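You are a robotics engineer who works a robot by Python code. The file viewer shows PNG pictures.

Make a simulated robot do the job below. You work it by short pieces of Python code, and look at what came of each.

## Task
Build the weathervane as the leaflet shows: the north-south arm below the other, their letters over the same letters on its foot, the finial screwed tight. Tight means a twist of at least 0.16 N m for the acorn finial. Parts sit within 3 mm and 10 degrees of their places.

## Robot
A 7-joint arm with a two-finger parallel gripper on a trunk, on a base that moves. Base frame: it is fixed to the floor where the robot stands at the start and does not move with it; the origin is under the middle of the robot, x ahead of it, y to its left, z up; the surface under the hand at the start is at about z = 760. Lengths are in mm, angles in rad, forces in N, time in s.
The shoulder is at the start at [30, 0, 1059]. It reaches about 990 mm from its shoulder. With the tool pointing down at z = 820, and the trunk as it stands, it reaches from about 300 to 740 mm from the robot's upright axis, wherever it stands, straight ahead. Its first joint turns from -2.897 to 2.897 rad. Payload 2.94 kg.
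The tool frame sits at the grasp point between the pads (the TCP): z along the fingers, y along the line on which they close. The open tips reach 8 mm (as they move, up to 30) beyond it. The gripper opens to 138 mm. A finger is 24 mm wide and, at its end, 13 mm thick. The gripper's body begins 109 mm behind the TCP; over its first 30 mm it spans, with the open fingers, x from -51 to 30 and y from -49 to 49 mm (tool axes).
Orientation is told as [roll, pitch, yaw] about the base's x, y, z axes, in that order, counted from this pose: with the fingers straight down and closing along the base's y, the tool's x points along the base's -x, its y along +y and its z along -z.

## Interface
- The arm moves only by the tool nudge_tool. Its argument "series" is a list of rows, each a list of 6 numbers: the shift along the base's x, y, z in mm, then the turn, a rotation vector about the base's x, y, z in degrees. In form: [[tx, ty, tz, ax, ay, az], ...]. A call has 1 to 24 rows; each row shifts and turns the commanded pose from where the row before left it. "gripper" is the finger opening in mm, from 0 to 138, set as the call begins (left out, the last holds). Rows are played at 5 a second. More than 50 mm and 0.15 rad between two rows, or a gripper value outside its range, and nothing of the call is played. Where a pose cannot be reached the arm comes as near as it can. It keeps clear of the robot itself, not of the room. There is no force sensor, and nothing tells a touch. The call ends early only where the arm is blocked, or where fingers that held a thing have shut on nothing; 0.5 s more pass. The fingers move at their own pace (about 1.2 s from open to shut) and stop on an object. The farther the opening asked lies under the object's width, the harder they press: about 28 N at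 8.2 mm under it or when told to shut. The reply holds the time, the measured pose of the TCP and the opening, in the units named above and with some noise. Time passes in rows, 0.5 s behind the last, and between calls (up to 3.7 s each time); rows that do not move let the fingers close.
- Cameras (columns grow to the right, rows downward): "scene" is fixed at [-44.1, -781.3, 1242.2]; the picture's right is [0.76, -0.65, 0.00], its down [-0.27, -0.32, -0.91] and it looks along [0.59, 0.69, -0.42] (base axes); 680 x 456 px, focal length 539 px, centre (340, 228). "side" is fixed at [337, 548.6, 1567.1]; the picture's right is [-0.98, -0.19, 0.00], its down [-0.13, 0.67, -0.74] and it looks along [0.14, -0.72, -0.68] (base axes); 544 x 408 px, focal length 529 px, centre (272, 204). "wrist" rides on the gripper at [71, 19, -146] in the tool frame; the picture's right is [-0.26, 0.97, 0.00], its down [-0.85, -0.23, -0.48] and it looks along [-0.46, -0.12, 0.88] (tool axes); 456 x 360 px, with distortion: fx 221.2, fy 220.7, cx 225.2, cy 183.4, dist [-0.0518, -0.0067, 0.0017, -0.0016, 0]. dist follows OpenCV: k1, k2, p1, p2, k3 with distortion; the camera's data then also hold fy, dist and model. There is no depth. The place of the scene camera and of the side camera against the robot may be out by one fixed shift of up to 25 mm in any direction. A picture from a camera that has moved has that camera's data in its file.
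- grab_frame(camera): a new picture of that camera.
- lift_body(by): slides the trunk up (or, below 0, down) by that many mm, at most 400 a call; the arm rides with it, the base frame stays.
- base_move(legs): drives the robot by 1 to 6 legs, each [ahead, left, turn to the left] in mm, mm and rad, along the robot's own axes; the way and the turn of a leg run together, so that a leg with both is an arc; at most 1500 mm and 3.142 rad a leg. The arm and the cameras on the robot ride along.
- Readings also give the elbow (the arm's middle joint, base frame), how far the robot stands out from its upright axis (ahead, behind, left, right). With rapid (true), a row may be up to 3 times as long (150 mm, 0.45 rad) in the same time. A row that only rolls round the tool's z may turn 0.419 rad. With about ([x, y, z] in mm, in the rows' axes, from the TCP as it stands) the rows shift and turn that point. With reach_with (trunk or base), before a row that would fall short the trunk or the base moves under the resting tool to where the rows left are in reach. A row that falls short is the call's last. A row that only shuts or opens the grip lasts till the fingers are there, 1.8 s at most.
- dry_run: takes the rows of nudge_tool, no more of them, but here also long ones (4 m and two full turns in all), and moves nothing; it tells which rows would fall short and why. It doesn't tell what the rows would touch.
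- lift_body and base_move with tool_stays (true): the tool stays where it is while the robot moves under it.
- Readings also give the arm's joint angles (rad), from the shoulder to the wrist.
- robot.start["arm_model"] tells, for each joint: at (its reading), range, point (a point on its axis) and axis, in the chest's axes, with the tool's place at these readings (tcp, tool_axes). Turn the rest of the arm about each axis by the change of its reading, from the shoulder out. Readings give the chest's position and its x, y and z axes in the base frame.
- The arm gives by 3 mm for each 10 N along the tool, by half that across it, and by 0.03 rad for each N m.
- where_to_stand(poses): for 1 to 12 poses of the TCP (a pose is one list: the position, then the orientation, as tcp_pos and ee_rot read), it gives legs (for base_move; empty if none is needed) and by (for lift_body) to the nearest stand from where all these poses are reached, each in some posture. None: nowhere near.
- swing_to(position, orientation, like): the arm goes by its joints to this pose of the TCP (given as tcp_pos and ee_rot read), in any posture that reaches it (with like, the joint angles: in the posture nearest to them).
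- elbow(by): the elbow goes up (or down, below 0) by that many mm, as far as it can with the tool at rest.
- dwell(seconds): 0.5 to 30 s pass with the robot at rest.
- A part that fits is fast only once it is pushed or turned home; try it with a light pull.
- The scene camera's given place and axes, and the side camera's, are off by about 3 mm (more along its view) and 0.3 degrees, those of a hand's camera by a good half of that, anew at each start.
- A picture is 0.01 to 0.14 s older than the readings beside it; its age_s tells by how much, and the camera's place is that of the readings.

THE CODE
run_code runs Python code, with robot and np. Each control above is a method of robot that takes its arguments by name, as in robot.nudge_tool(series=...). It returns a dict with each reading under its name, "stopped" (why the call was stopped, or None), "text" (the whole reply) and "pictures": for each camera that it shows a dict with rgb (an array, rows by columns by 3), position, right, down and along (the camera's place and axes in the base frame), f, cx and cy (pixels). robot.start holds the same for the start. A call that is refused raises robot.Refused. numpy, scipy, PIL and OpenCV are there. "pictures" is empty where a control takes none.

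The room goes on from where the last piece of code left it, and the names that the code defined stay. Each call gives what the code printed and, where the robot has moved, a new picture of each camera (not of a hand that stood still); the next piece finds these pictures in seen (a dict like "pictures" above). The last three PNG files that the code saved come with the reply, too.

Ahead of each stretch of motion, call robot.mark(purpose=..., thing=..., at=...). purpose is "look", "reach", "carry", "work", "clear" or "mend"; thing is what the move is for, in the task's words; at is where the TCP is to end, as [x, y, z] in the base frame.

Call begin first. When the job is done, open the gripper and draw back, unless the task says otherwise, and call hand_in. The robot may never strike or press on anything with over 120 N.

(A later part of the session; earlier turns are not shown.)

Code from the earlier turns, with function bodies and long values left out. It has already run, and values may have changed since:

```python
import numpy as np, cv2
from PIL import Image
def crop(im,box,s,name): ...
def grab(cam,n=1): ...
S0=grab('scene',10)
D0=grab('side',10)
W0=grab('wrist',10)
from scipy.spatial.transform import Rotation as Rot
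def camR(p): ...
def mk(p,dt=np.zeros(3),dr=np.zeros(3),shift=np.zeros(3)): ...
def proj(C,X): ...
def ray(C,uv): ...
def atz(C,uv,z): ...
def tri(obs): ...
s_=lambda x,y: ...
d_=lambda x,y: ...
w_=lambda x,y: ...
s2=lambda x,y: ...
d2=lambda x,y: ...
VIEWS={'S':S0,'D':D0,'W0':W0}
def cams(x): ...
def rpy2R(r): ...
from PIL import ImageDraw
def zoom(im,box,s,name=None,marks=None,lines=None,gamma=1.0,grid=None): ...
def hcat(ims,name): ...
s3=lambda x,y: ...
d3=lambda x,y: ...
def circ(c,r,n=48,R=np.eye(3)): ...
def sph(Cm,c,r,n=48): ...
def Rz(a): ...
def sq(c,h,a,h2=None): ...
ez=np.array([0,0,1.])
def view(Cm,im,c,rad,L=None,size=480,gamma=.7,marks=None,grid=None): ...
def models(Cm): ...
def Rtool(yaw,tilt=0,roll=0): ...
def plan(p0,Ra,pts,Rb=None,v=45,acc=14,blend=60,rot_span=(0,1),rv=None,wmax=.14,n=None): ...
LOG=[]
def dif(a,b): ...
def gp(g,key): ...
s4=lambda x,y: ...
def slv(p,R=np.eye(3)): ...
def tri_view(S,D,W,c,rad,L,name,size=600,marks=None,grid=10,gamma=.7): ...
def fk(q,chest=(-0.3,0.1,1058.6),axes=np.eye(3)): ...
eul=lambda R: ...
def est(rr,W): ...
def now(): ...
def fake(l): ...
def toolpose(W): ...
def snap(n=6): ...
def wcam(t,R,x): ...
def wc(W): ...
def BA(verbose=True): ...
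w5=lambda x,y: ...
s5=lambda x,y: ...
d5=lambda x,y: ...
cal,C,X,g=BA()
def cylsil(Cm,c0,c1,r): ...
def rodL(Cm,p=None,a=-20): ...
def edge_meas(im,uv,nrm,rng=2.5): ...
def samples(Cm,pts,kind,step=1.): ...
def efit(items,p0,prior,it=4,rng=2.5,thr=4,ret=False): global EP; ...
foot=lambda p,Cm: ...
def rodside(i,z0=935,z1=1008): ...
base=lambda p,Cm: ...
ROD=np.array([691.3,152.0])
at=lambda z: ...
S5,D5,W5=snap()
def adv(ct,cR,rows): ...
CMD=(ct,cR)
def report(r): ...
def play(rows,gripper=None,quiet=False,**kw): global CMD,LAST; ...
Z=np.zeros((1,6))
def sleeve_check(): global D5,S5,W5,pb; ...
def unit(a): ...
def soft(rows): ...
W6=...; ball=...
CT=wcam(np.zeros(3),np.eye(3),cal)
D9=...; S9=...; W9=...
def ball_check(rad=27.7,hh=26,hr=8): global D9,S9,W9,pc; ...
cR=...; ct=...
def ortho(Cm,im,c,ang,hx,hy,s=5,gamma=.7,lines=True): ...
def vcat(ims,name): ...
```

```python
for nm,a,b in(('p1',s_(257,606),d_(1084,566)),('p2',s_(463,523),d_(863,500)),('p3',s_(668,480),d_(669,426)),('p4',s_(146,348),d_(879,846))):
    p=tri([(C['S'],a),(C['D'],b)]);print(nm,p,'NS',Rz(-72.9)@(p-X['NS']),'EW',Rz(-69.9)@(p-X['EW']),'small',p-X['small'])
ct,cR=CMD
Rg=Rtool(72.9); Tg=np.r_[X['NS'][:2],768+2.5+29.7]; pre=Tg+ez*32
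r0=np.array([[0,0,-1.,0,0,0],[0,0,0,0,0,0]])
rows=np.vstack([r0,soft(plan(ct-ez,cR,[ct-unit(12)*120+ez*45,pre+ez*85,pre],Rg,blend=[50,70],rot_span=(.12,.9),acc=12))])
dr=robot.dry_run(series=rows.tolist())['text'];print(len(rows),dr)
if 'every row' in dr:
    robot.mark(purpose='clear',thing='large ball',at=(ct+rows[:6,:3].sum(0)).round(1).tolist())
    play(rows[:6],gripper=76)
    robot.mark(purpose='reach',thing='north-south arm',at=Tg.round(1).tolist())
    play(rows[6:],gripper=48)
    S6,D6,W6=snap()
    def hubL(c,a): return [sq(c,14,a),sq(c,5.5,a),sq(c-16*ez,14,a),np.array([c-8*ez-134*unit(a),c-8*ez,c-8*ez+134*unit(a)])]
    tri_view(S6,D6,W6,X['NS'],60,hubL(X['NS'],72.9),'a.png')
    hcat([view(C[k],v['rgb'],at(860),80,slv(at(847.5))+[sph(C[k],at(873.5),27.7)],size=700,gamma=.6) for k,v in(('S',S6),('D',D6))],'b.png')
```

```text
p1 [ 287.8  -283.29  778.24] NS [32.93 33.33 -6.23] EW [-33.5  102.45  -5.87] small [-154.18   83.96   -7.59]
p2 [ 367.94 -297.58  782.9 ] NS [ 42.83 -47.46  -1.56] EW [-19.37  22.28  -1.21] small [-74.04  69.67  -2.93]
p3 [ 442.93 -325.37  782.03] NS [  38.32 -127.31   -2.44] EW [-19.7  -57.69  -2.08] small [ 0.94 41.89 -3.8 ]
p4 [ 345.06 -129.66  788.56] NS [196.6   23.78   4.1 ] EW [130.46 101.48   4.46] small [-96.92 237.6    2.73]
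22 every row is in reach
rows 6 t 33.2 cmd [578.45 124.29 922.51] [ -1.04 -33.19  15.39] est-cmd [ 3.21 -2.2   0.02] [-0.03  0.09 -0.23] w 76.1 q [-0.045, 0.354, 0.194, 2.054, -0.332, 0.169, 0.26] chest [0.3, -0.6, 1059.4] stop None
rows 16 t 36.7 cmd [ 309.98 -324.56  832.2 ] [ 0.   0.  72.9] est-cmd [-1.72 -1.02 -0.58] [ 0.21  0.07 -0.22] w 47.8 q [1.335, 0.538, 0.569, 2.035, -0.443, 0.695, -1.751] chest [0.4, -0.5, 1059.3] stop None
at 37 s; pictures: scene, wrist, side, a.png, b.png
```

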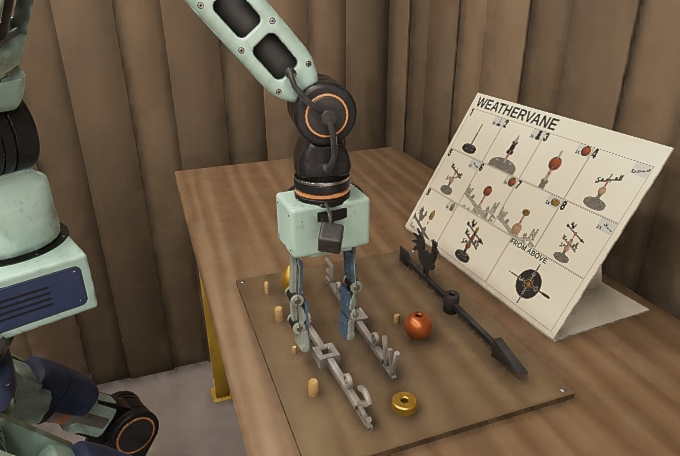

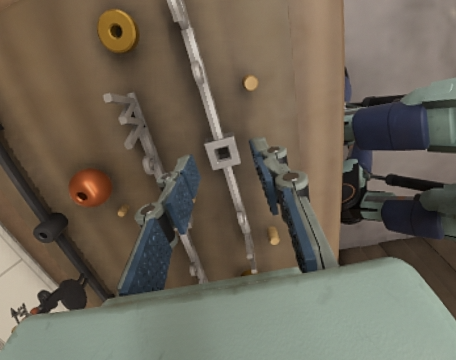

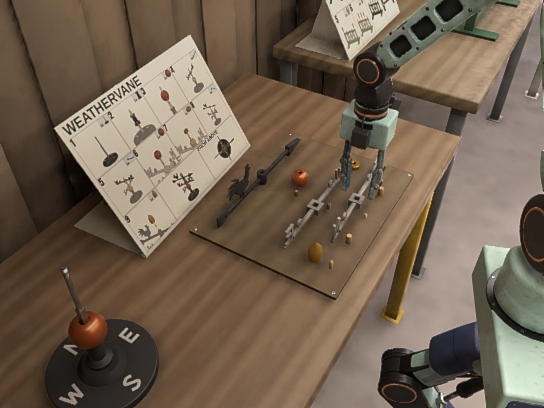

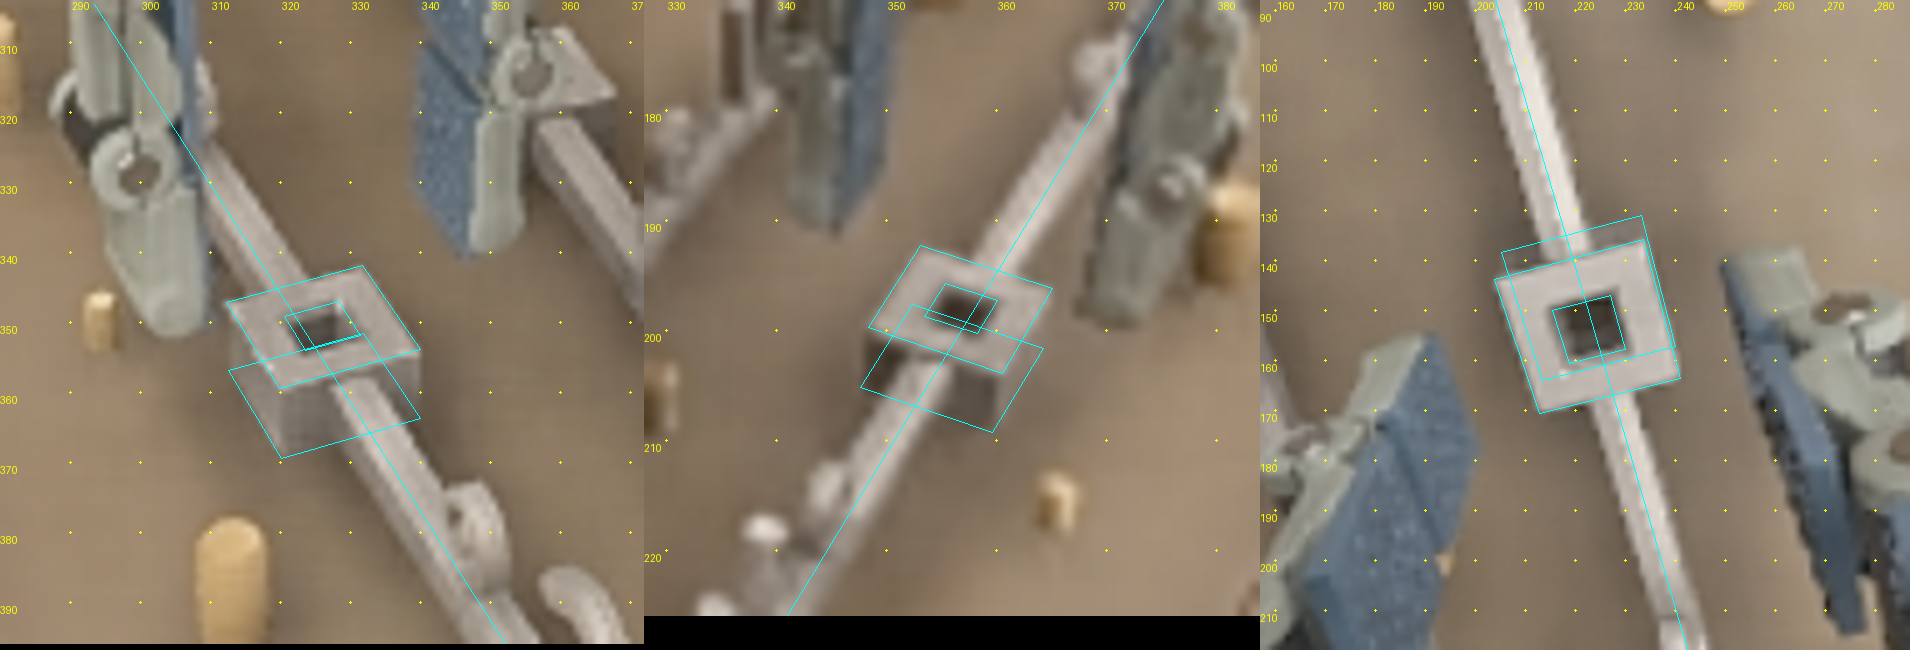

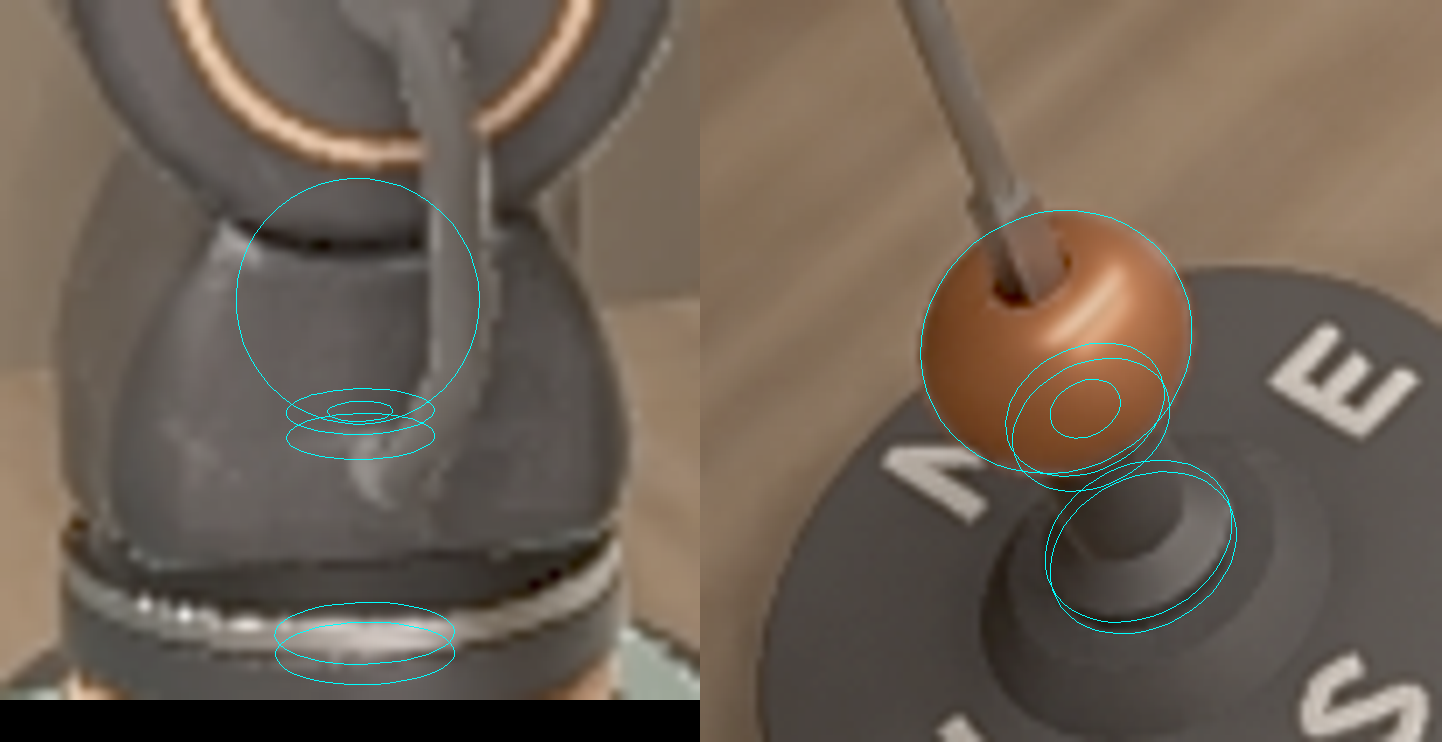

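```python
ct,cR=CMD
play(plan(ct,cR,[Tg+[.5,.4,1]],v=14,acc=5))
S7,D7,W7=snap(); t,R=now()
def sqT(p,h):  # square in the tool frame
    c=sq(p[:3],h,p[3]); return np.vstack([np.linspace(a,b,10,endpoint=False) for a,b in zip(c[:-1],c[1:])]+[c[:1]])
hubtop=lambda p,Cm:sqT(p,14)
ph=efit([(CT,W7['rgb'],hubtop,'line',None)],np.r_[R.T@(X['NS']-t),0],[1.5,1.5,.7,2],ret=True);print(ph,R.T@(X['NS']-t))
tri_view(S7,D7,W7,X['NS'],50,hubL(X['NS'],72.9),'a.png')
```

```text
rows 5 t 38.0 cmd [ 310.48 -324.16  801.2 ] [ 0.   0.  72.9] est-cmd [ 0.2  -1.07 -0.16] [ 0.16  0.04 -0.25] w 47.8 q [1.288, 0.6, 0.517, 2.039, -0.494, 0.627, -1.705] chest [0.5, -0.6, 1059.3] stop None
 n [133] mad px 0.16 sd [0.12 0.05 0.29 0.16]
[-0.78  0.27 17.54 -0.05] [-0.39  0.84 16.57]
at 38 s; pictures: scene, wrist, side, a.png
```

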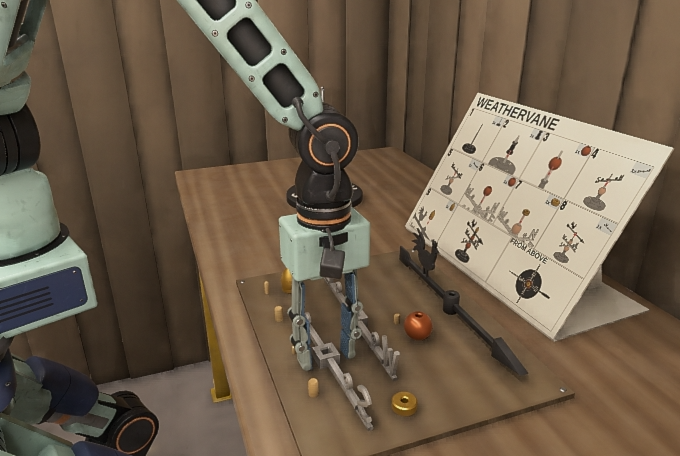

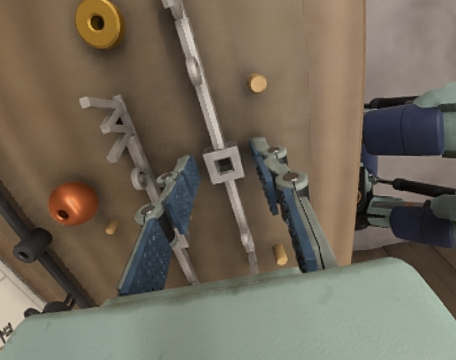

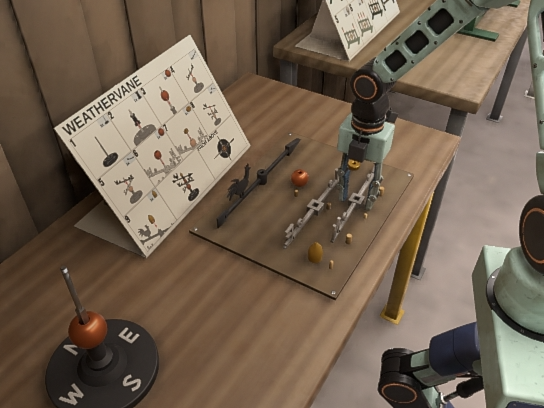

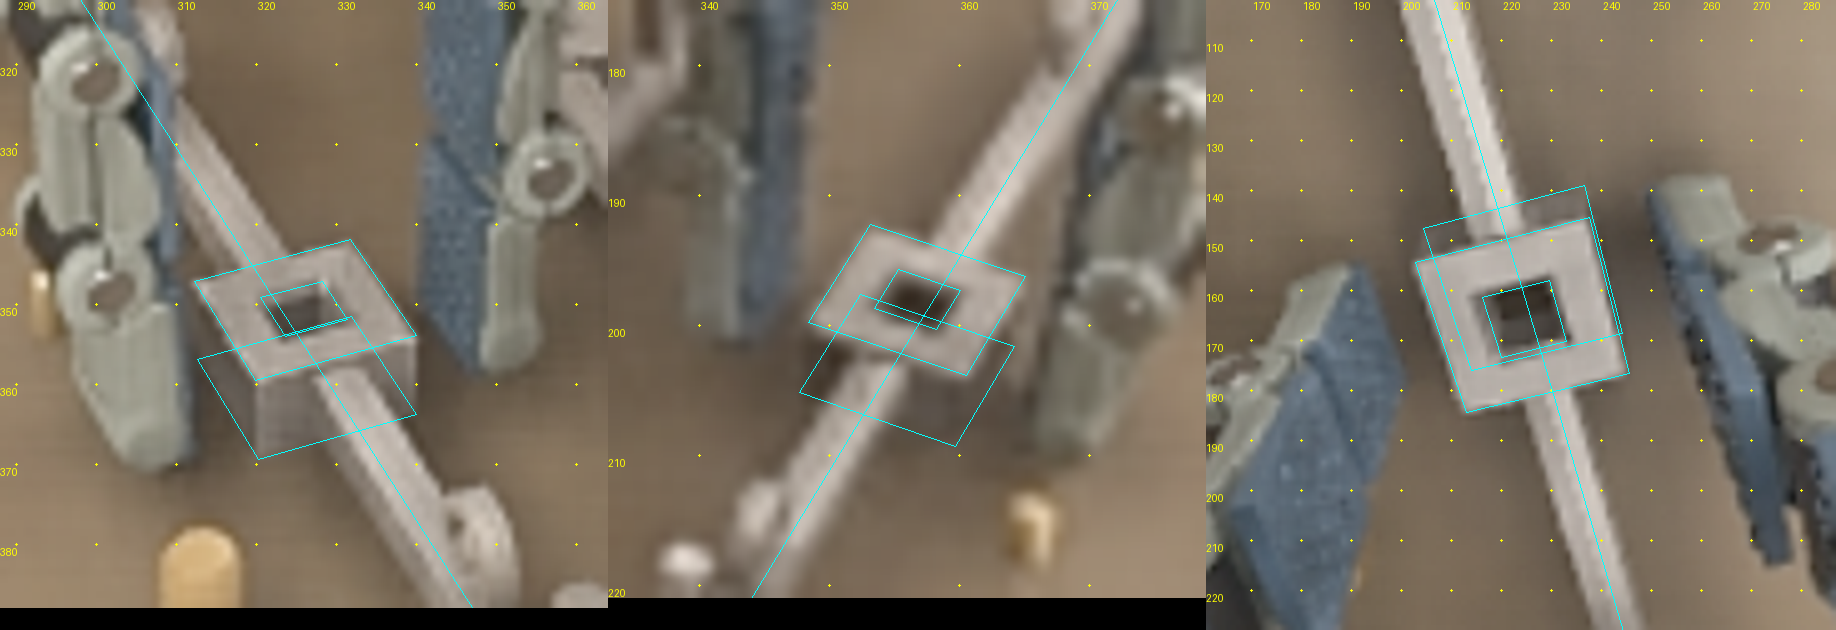

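```python
r=play(Z,gripper=16)
S8,D8,W8=snap()
ph=efit([(CT,W8['rgb'],hubtop,'line',None)],ph,[1.5,1.5,.7,2],ret=True);print(ph)
if 24<r['width']<30:
    robot.mark(purpose='carry',thing='north-south arm',at=at(899.5+33).round(1).tolist())
    r=robot.lift_body(by=150); LAST=r; CMD=(CMD[0]+150*ez,CMD[1]); report(r); print(r['text'])
    S8,D8,W8=snap()
    print(efit([(CT,W8['rgb'],hubtop,'line',None)],ph,[1.5,1.5,.7,2],ret=True))
    ct,cR=CMD; Rp=Rtool(-20.3); hb=np.array([-.6,0,33.]); Tp=at(1016.5+8)-Rp@hb+[-1,.6,0]
    rows=soft(plan(ct,cR,[Tp+np.array([-90,-115,18]),Tp],Rp,blend=[90],rot_span=(.03,.85),v=47,acc=11))
    print(len(rows),robot.dry_run(series=rows.tolist())['text'])
```

```text
rows 1 t 38.8 cmd [ 310.48 -324.16  801.2 ] [ 0.   0.  72.9] est-cmd [ 0.06 -1.21  0.06] [ 0.15 -0.01 -0.28] w 28.0 q [1.29, 0.6, 0.518, 2.039, -0.494, 0.627, -1.705] chest [0.4, -0.5, 1059.3] stop None
 n [130] mad px 0.2 sd [0.14 0.06 0.33 0.21]
[-1.63 -0.43 19.65 -0.12]
t 41.2 cmd [ 310.48 -324.16  951.2 ] [ 0.   0.  72.9] est-cmd [-0.23  0.01 -1.06] [ 0.15  0.03 -0.24] w 28.0 q [1.299, 0.604, 0.531, 2.04, -0.508, 0.63, -1.693] chest [-0.5, 1.2, 1208.0] stop None
time: 41.2
tcp_pos: [310.6, -325.3, 949.4]
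ee_rot: [0.001, -0.002, 1.268]
width: 28.0
joint angles: [1.299, 0.604, 0.531, 2.04, -0.508, 0.63, -1.693]
elbow: [109.3, -216.7, 1487.3]
trunk travel left (down, up): [-429.0, 25.0]
robot x, y, heading: [1.5, 1.9, 0.0]
stands out: [365.0, 283.0, 283.0, 412.0]
chest position: [-0.5, 1.2, 1208.0]
chest axes: [[1.0, 0.0, 0.0], [0.0, 1.0, 0.0], [0.0, 0.0, 1.0]]
 n [130] mad px 0.22 sd [0.14 0.06 0.31 0.2 ]
[-1.66 -0.47 19.97 -0.29]
19 every row is in reach
at 41 s; pictures: scene, wrist, side
```

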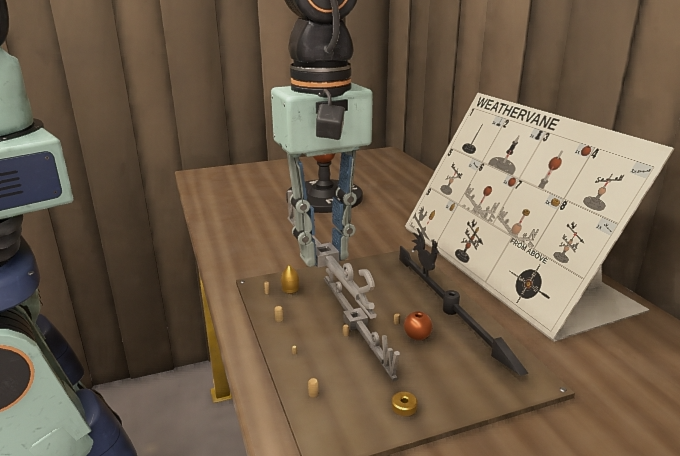

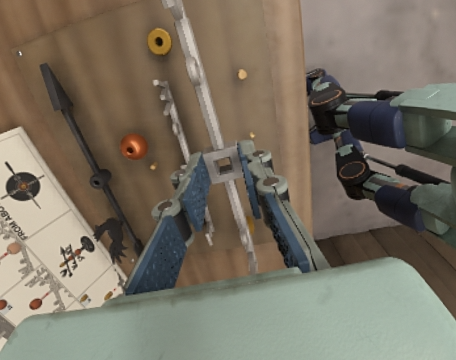

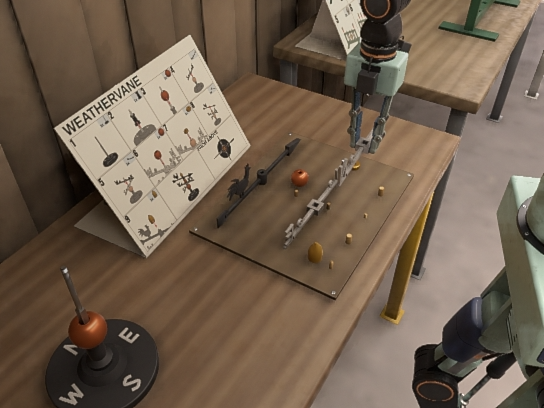

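```python
play(rows)
def hub_show(a):
    global S9,D9,W9
    S9,D9,W9=snap(); t,R=now(); c=t+R@(hb-[0,0,16]); print('hub top pred',c)
    tri_view(S9,D9,W9,c-8*ez,38,lambda cm:hubL(c,a)[:3]+rodL(cm,at(1016.5))[:4],'a.png')
    tri_view(S9,D9,W9,c-8*ez,38,[],'b.png')
hub_show(-20.5)
```

```text
rows 19 t 45.4 cmd [ 689.74  152.81 1057.5 ] [  0.    0.  -20.3] est-cmd [-0.65  1.5  -0.22] [-0.06  0.27  0.08] w 28.0 q [-0.14, 1.051, 0.257, 0.717, -0.225, 1.398, 0.663] chest [-0.4, 1.2, 1207.9] stop None
hub top pred [ 689.57  154.09 1040.27]
at 45 s; pictures: scene, wrist, side, a.png, b.png
```

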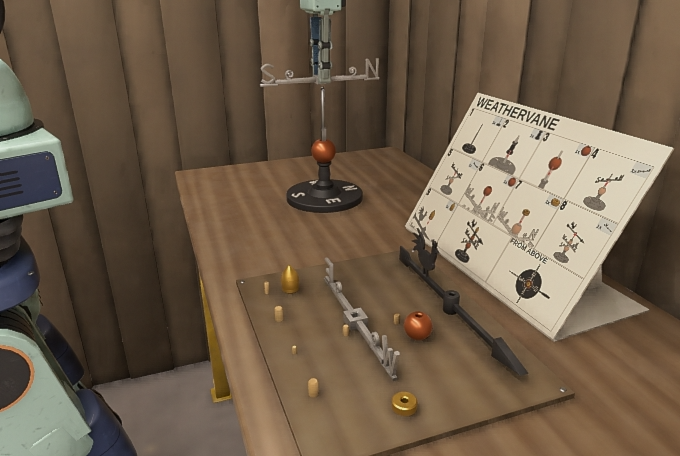

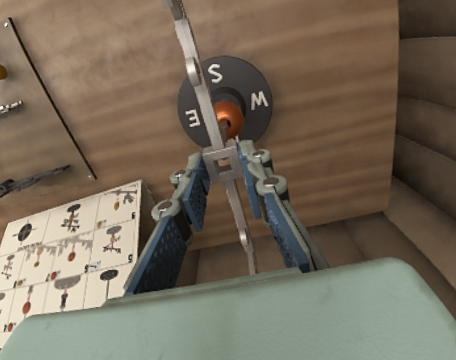

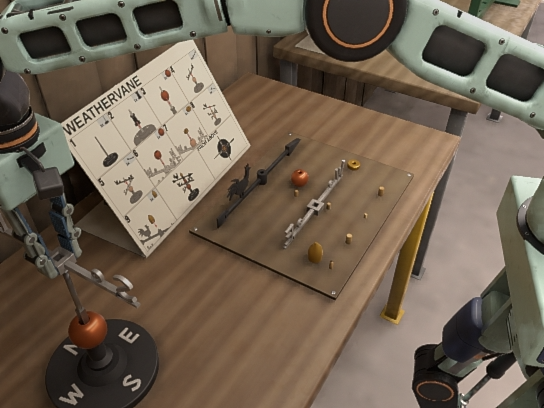

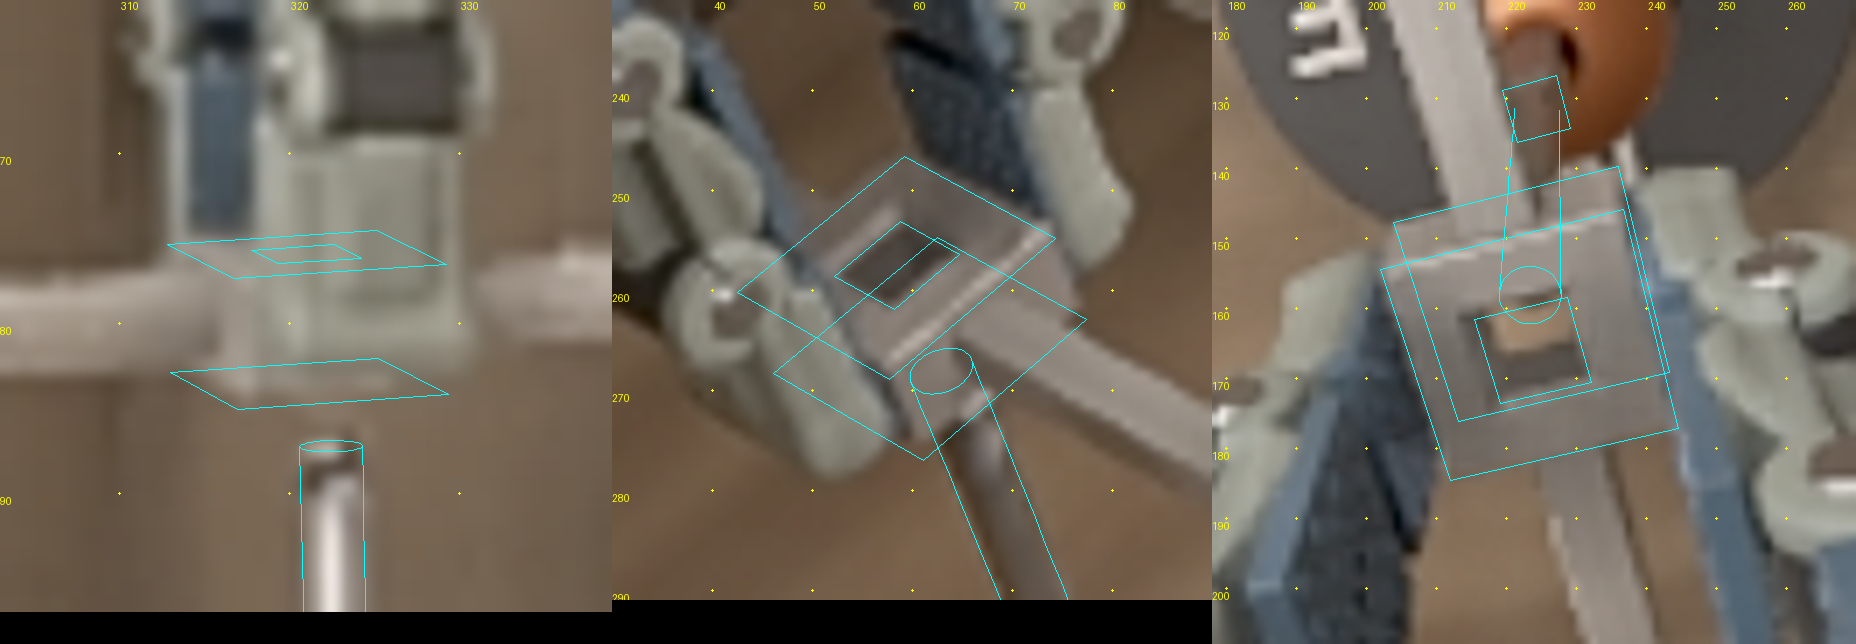

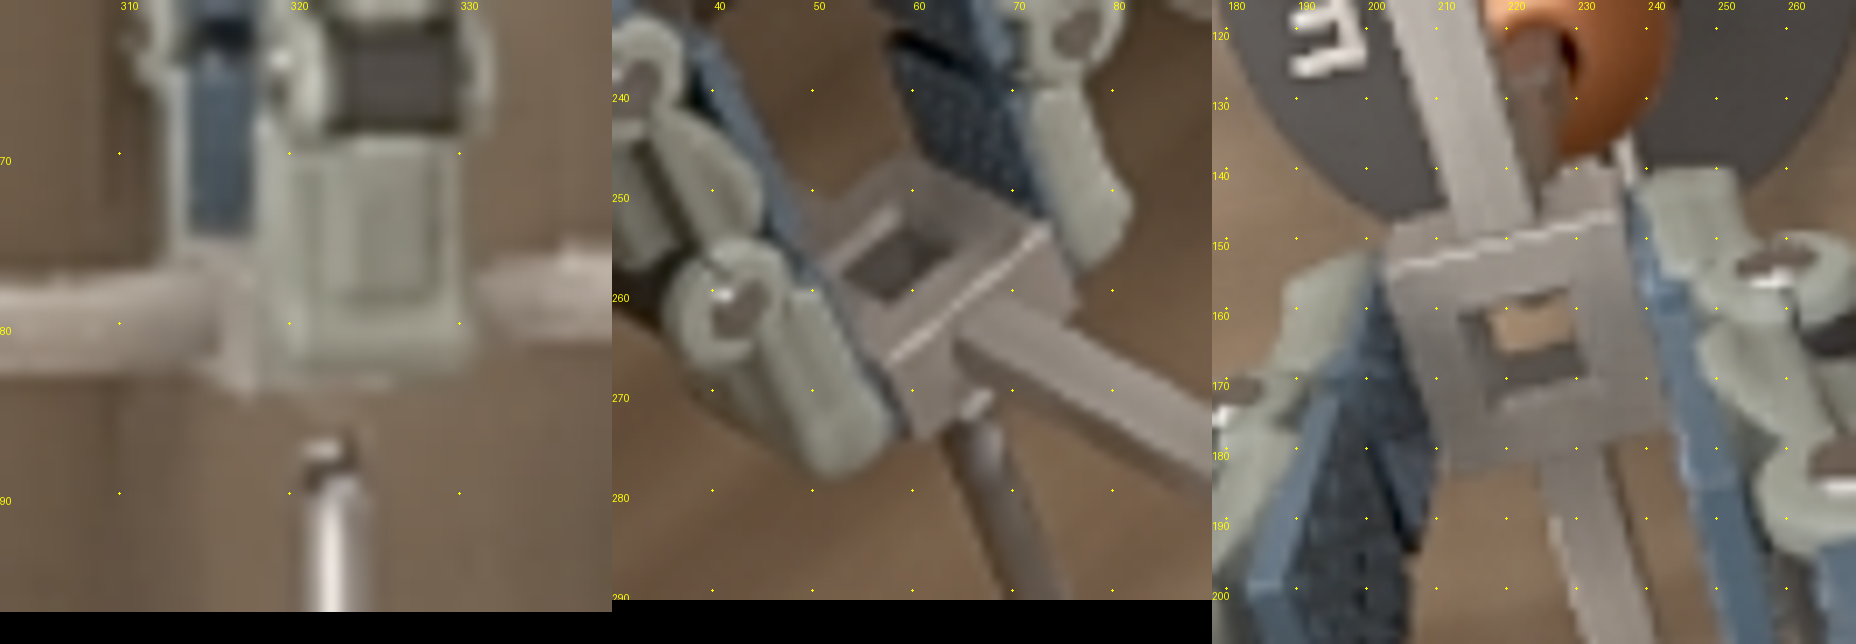

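```python
def vortho(Cm,im,c,ang,hx,z0,z1,s=6,gamma=.7,vl=(0,),hl=(0,)):
    xs=(np.arange(2*hx*s)+.5)/s-hx; zs=z1-(np.arange((z1-z0)*s)+.5)/s
    P=np.asarray(c)+xs[None,:,None]*unit(ang)+zs[:,None,None]*ez
    uv=(proj(Cm,P)-.5).astype(np.float32)
    o=cv2.remap(im,uv[...,0],uv[...,1],cv2.INTER_CUBIC); o=Image.fromarray((255*(o/255.)**gamma).astype(np.uint8)); d=ImageDraw.Draw(o)
    for v in vl: d.line([(hx+v)*s,0,(hx+v)*s,o.height],fill=(0,255,255))
    for h in hl: d.line([0,(z1-h)*s,o.width,(z1-h)*s],fill=(0,255,255))
    return o
t,R=now(); c=t+R@(hb-[0,0,8])
vcat([vortho(C[k],v['rgb'],c,-20.3,145,-25,55,vl=(-133,-75,0,75,133)) for k,v in(('S',S9),('D',D9))],'a.png')
W9c=wc(W9)
print('foot by wrist',efit([(W9c,W9['rgb'],foot,'hull',lambda u,n:u[:,1]<138)],np.r_[ROD,773.5,90],[3,3,.5,2],ret=True))
print('ball by wrist',efit([(W9c,W9['rgb'],ball,'hull',lambda u,n:(u[:,0]>219)&(u[:,1]<134))],np.r_[ROD,873.5,27.7],[3,3,.5,.1],ret=True))
print('ball static',efit([(C['S'],S9['rgb'],ball,'hull',lambda u,n:abs(n[:,1])<.8),(C['D'],D9['rgb'],ball,'hull',None)],np.r_[ROD,873.5,27.7],[3,3,3,.3],ret=True))
```

```text
n [215] mad px 0.16 sd [0.1  0.08 0.5  0.12]
foot by wrist [689.75 152.83 773.49  89.95]
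 n [52] mad px 0.27 sd [0.18 0.38 0.51 0.31]
ball by wrist [689.86 154.56 873.42  26.98]
 n [46, 118] mad px 0.13 sd [0.08 0.09 0.14 0.04]
ball static [690.93 152.76 874.02  27.85]
at 45 s; pictures: a.png
```

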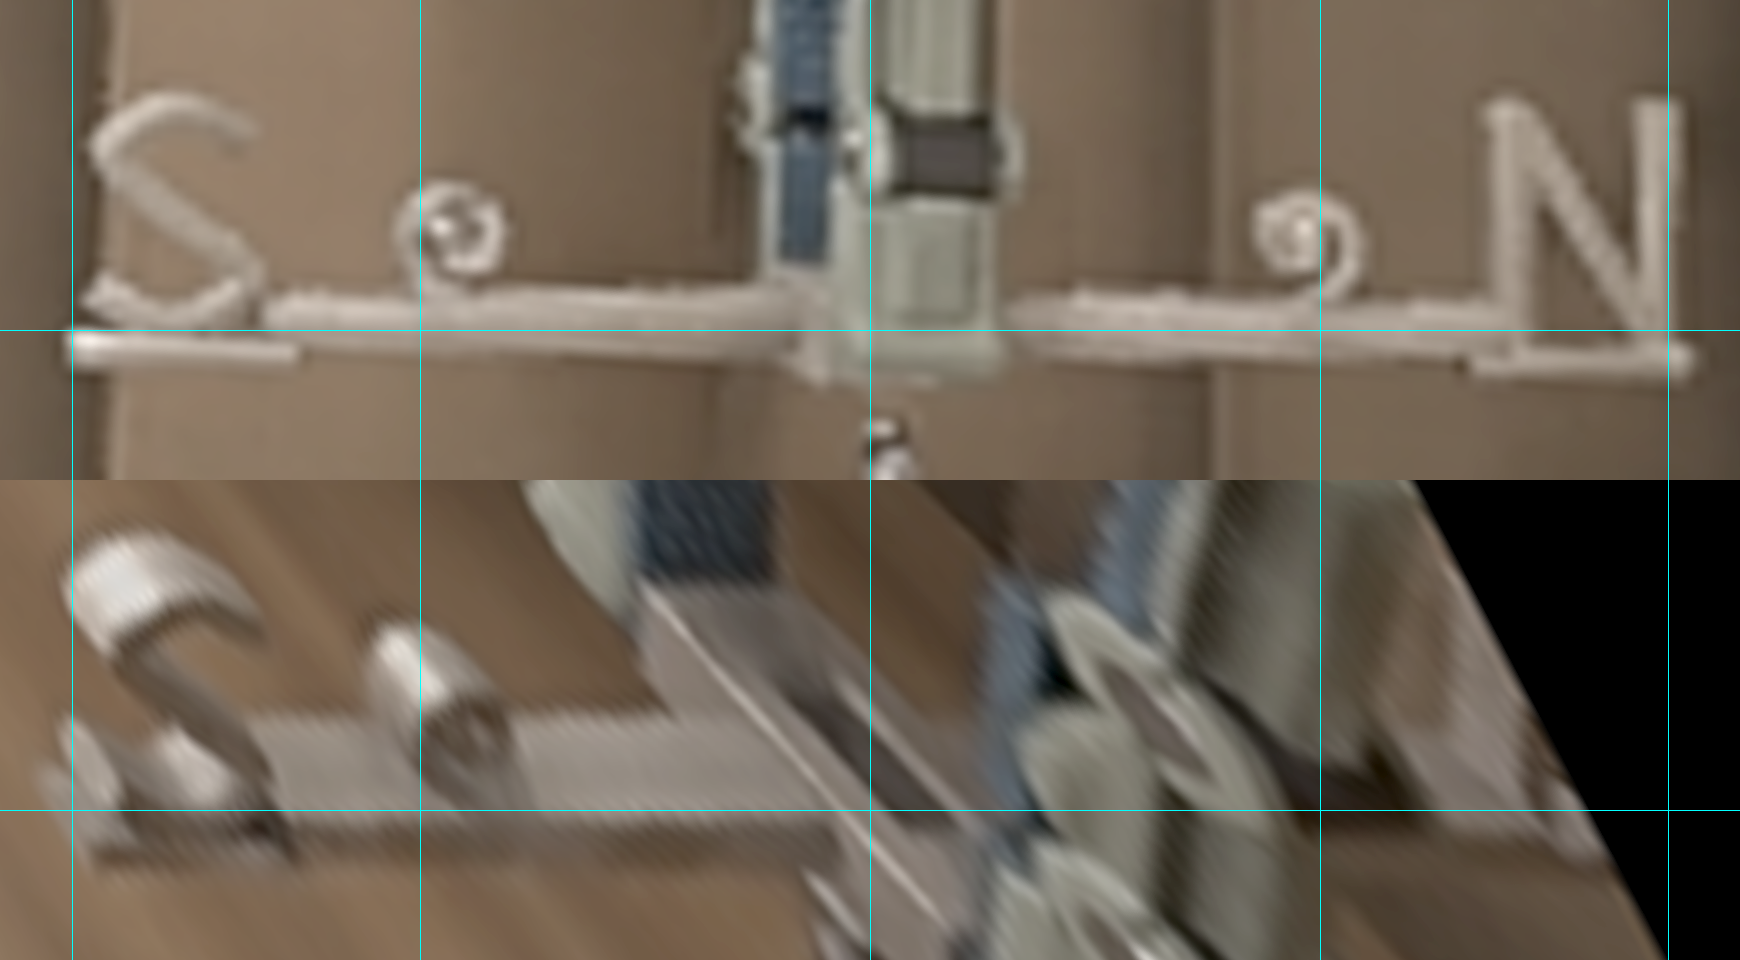

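```python
play([[.5,-.8,-3,0,-.15,-.1],[0,0,-4,0,0,0],[0,0,-4,0,0,0],[0,0,-4,0,0,0],[0,0,-4,0,0,0],[0,0,-3,0,0,0]])
hub_show(-20.5)
```

```text
rows 6 t 47.0 cmd [ 690.24  152.01 1035.5 ] [  0.05  -0.14 -20.4 ] est-cmd [-0.6   0.63 -0.2 ] [-0.01 -0.24  0.16] w 28.0 q [-0.133, 1.051, 0.251, 0.78, -0.227, 1.325, 0.668] chest [-0.5, 1.2, 1207.9] stop None
hub top pred [ 690.31  152.43 1018.31]
at 47 s; pictures: scene, wrist, side, a.png, b.png
```

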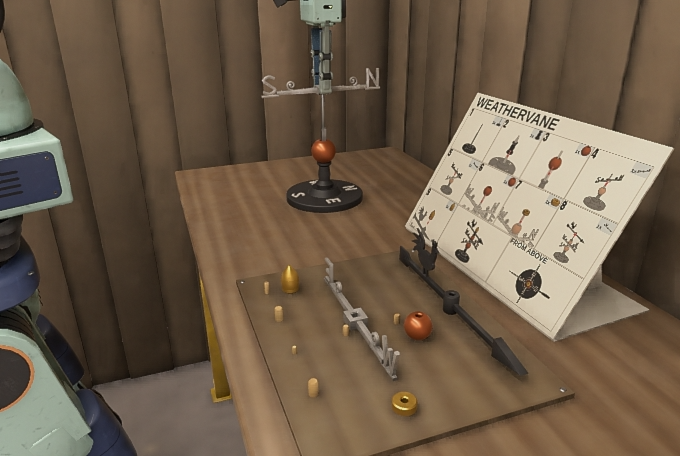

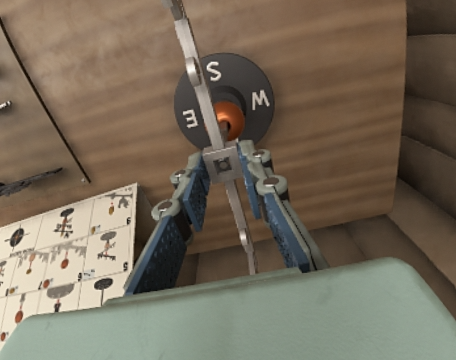

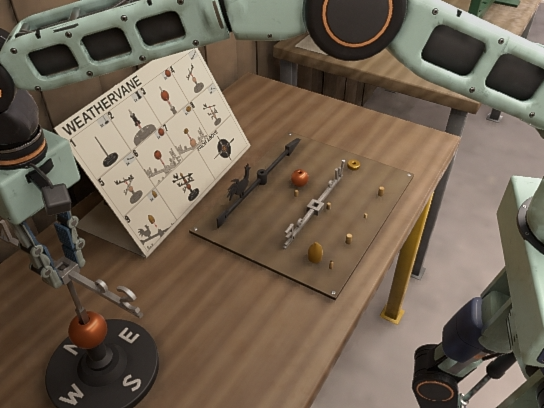

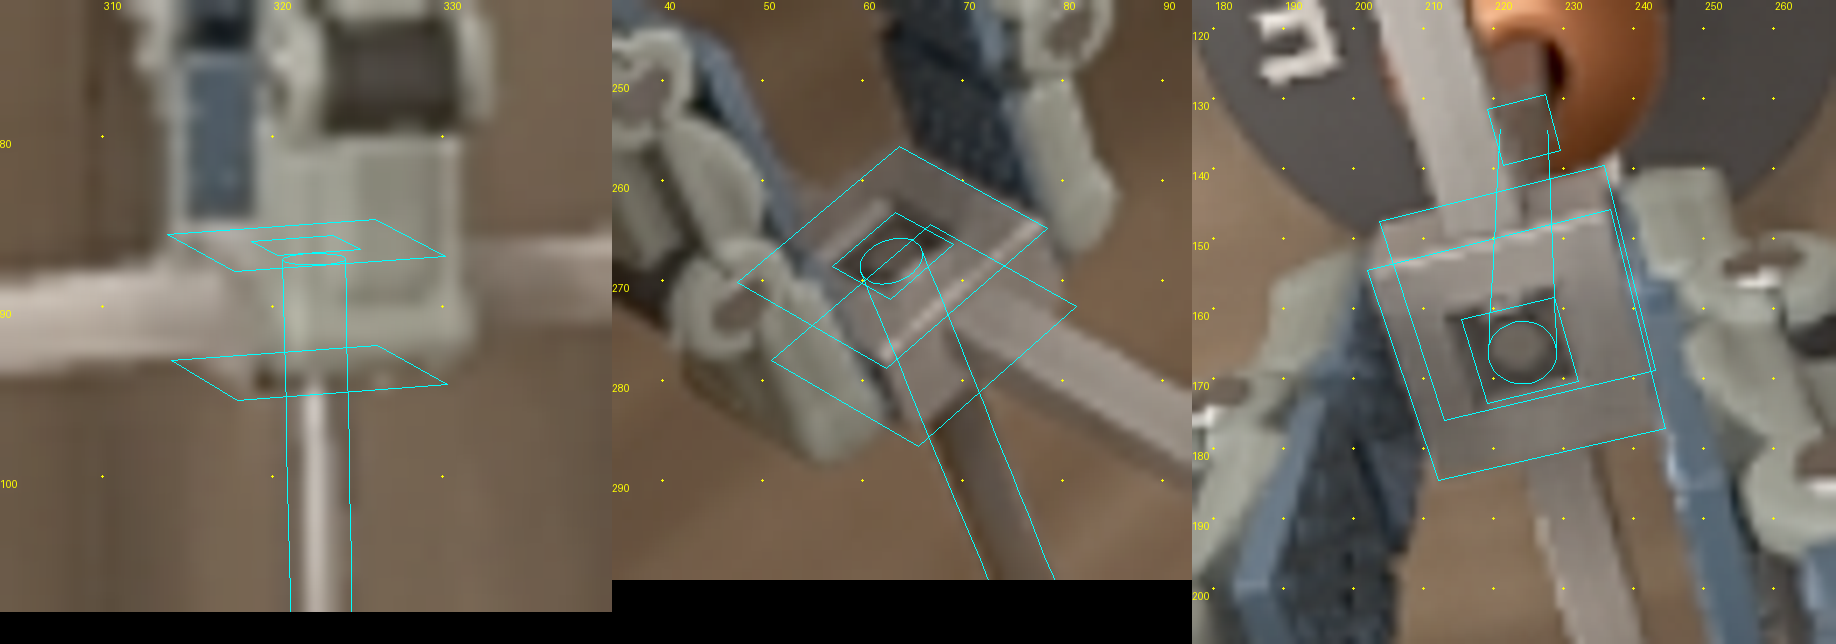

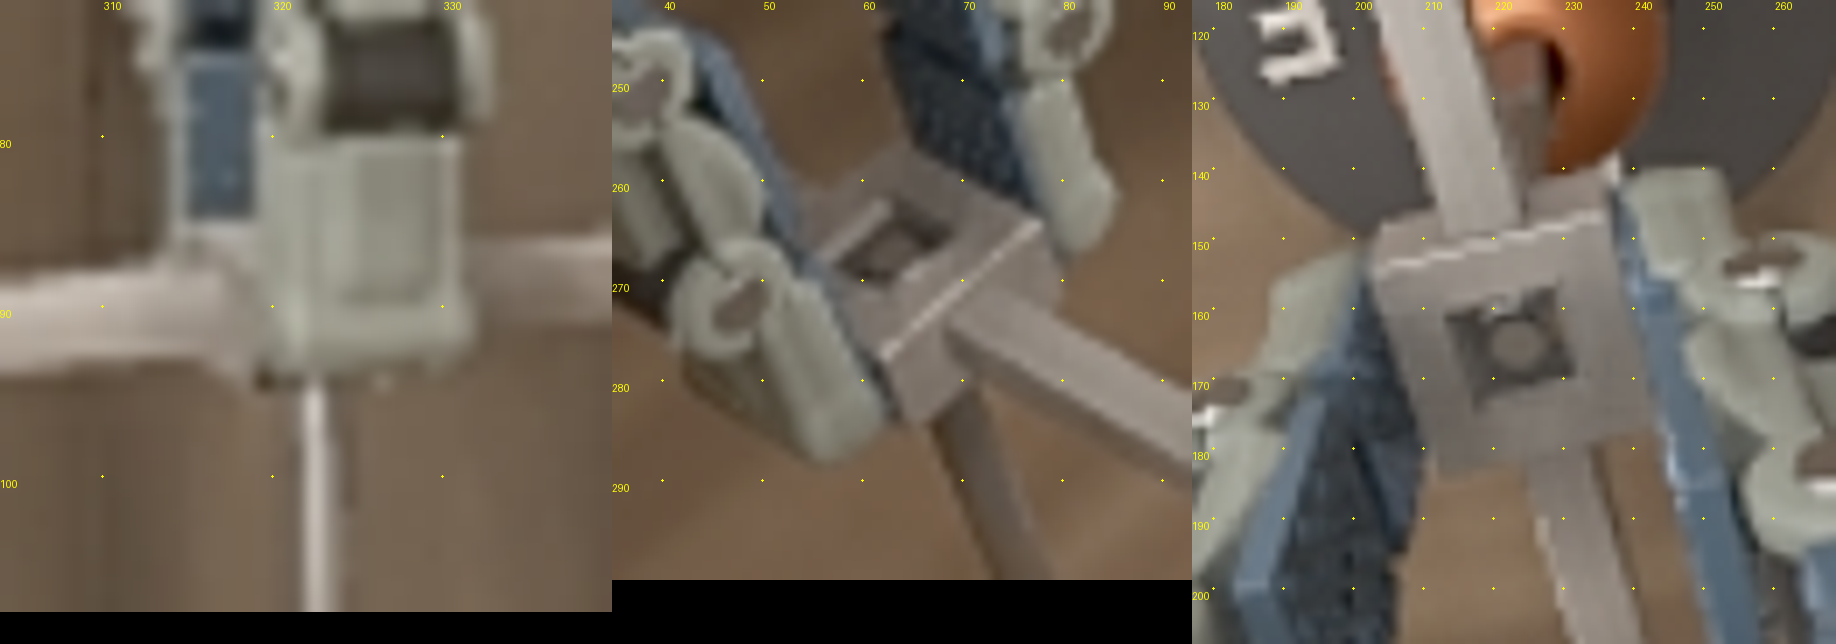

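```python
ct,cR=CMD
play(soft(plan(ct,cR,[ct+[.6,.2,-74]],v=16,acc=5)))
hub_show(-20.5)
t,R=now(); c=t+R@(hb-[0,0,8])
vortho(C['S'],S9['rgb'],at(c[2]),-20.3,145,-25,55,vl=(-135.5,-80.5,0,80.5,135.5)).save('c.png')
```

```text
rows 8 t 48.9 cmd [690.84 152.21 961.5 ] [  0.05  -0.14 -20.4 ] est-cmd [-0.51  0.38 -1.35] [ 0.05 -0.25  0.15] w 28.0 q [-0.134, 1.133, 0.234, 0.836, -0.23, 1.185, 0.674] chest [-0.4, 1.1, 1207.9] stop None
hub top pred [691.01 152.39 943.15]
at 49 s; pictures: scene, wrist, side, a.png, b.png, c.png
```

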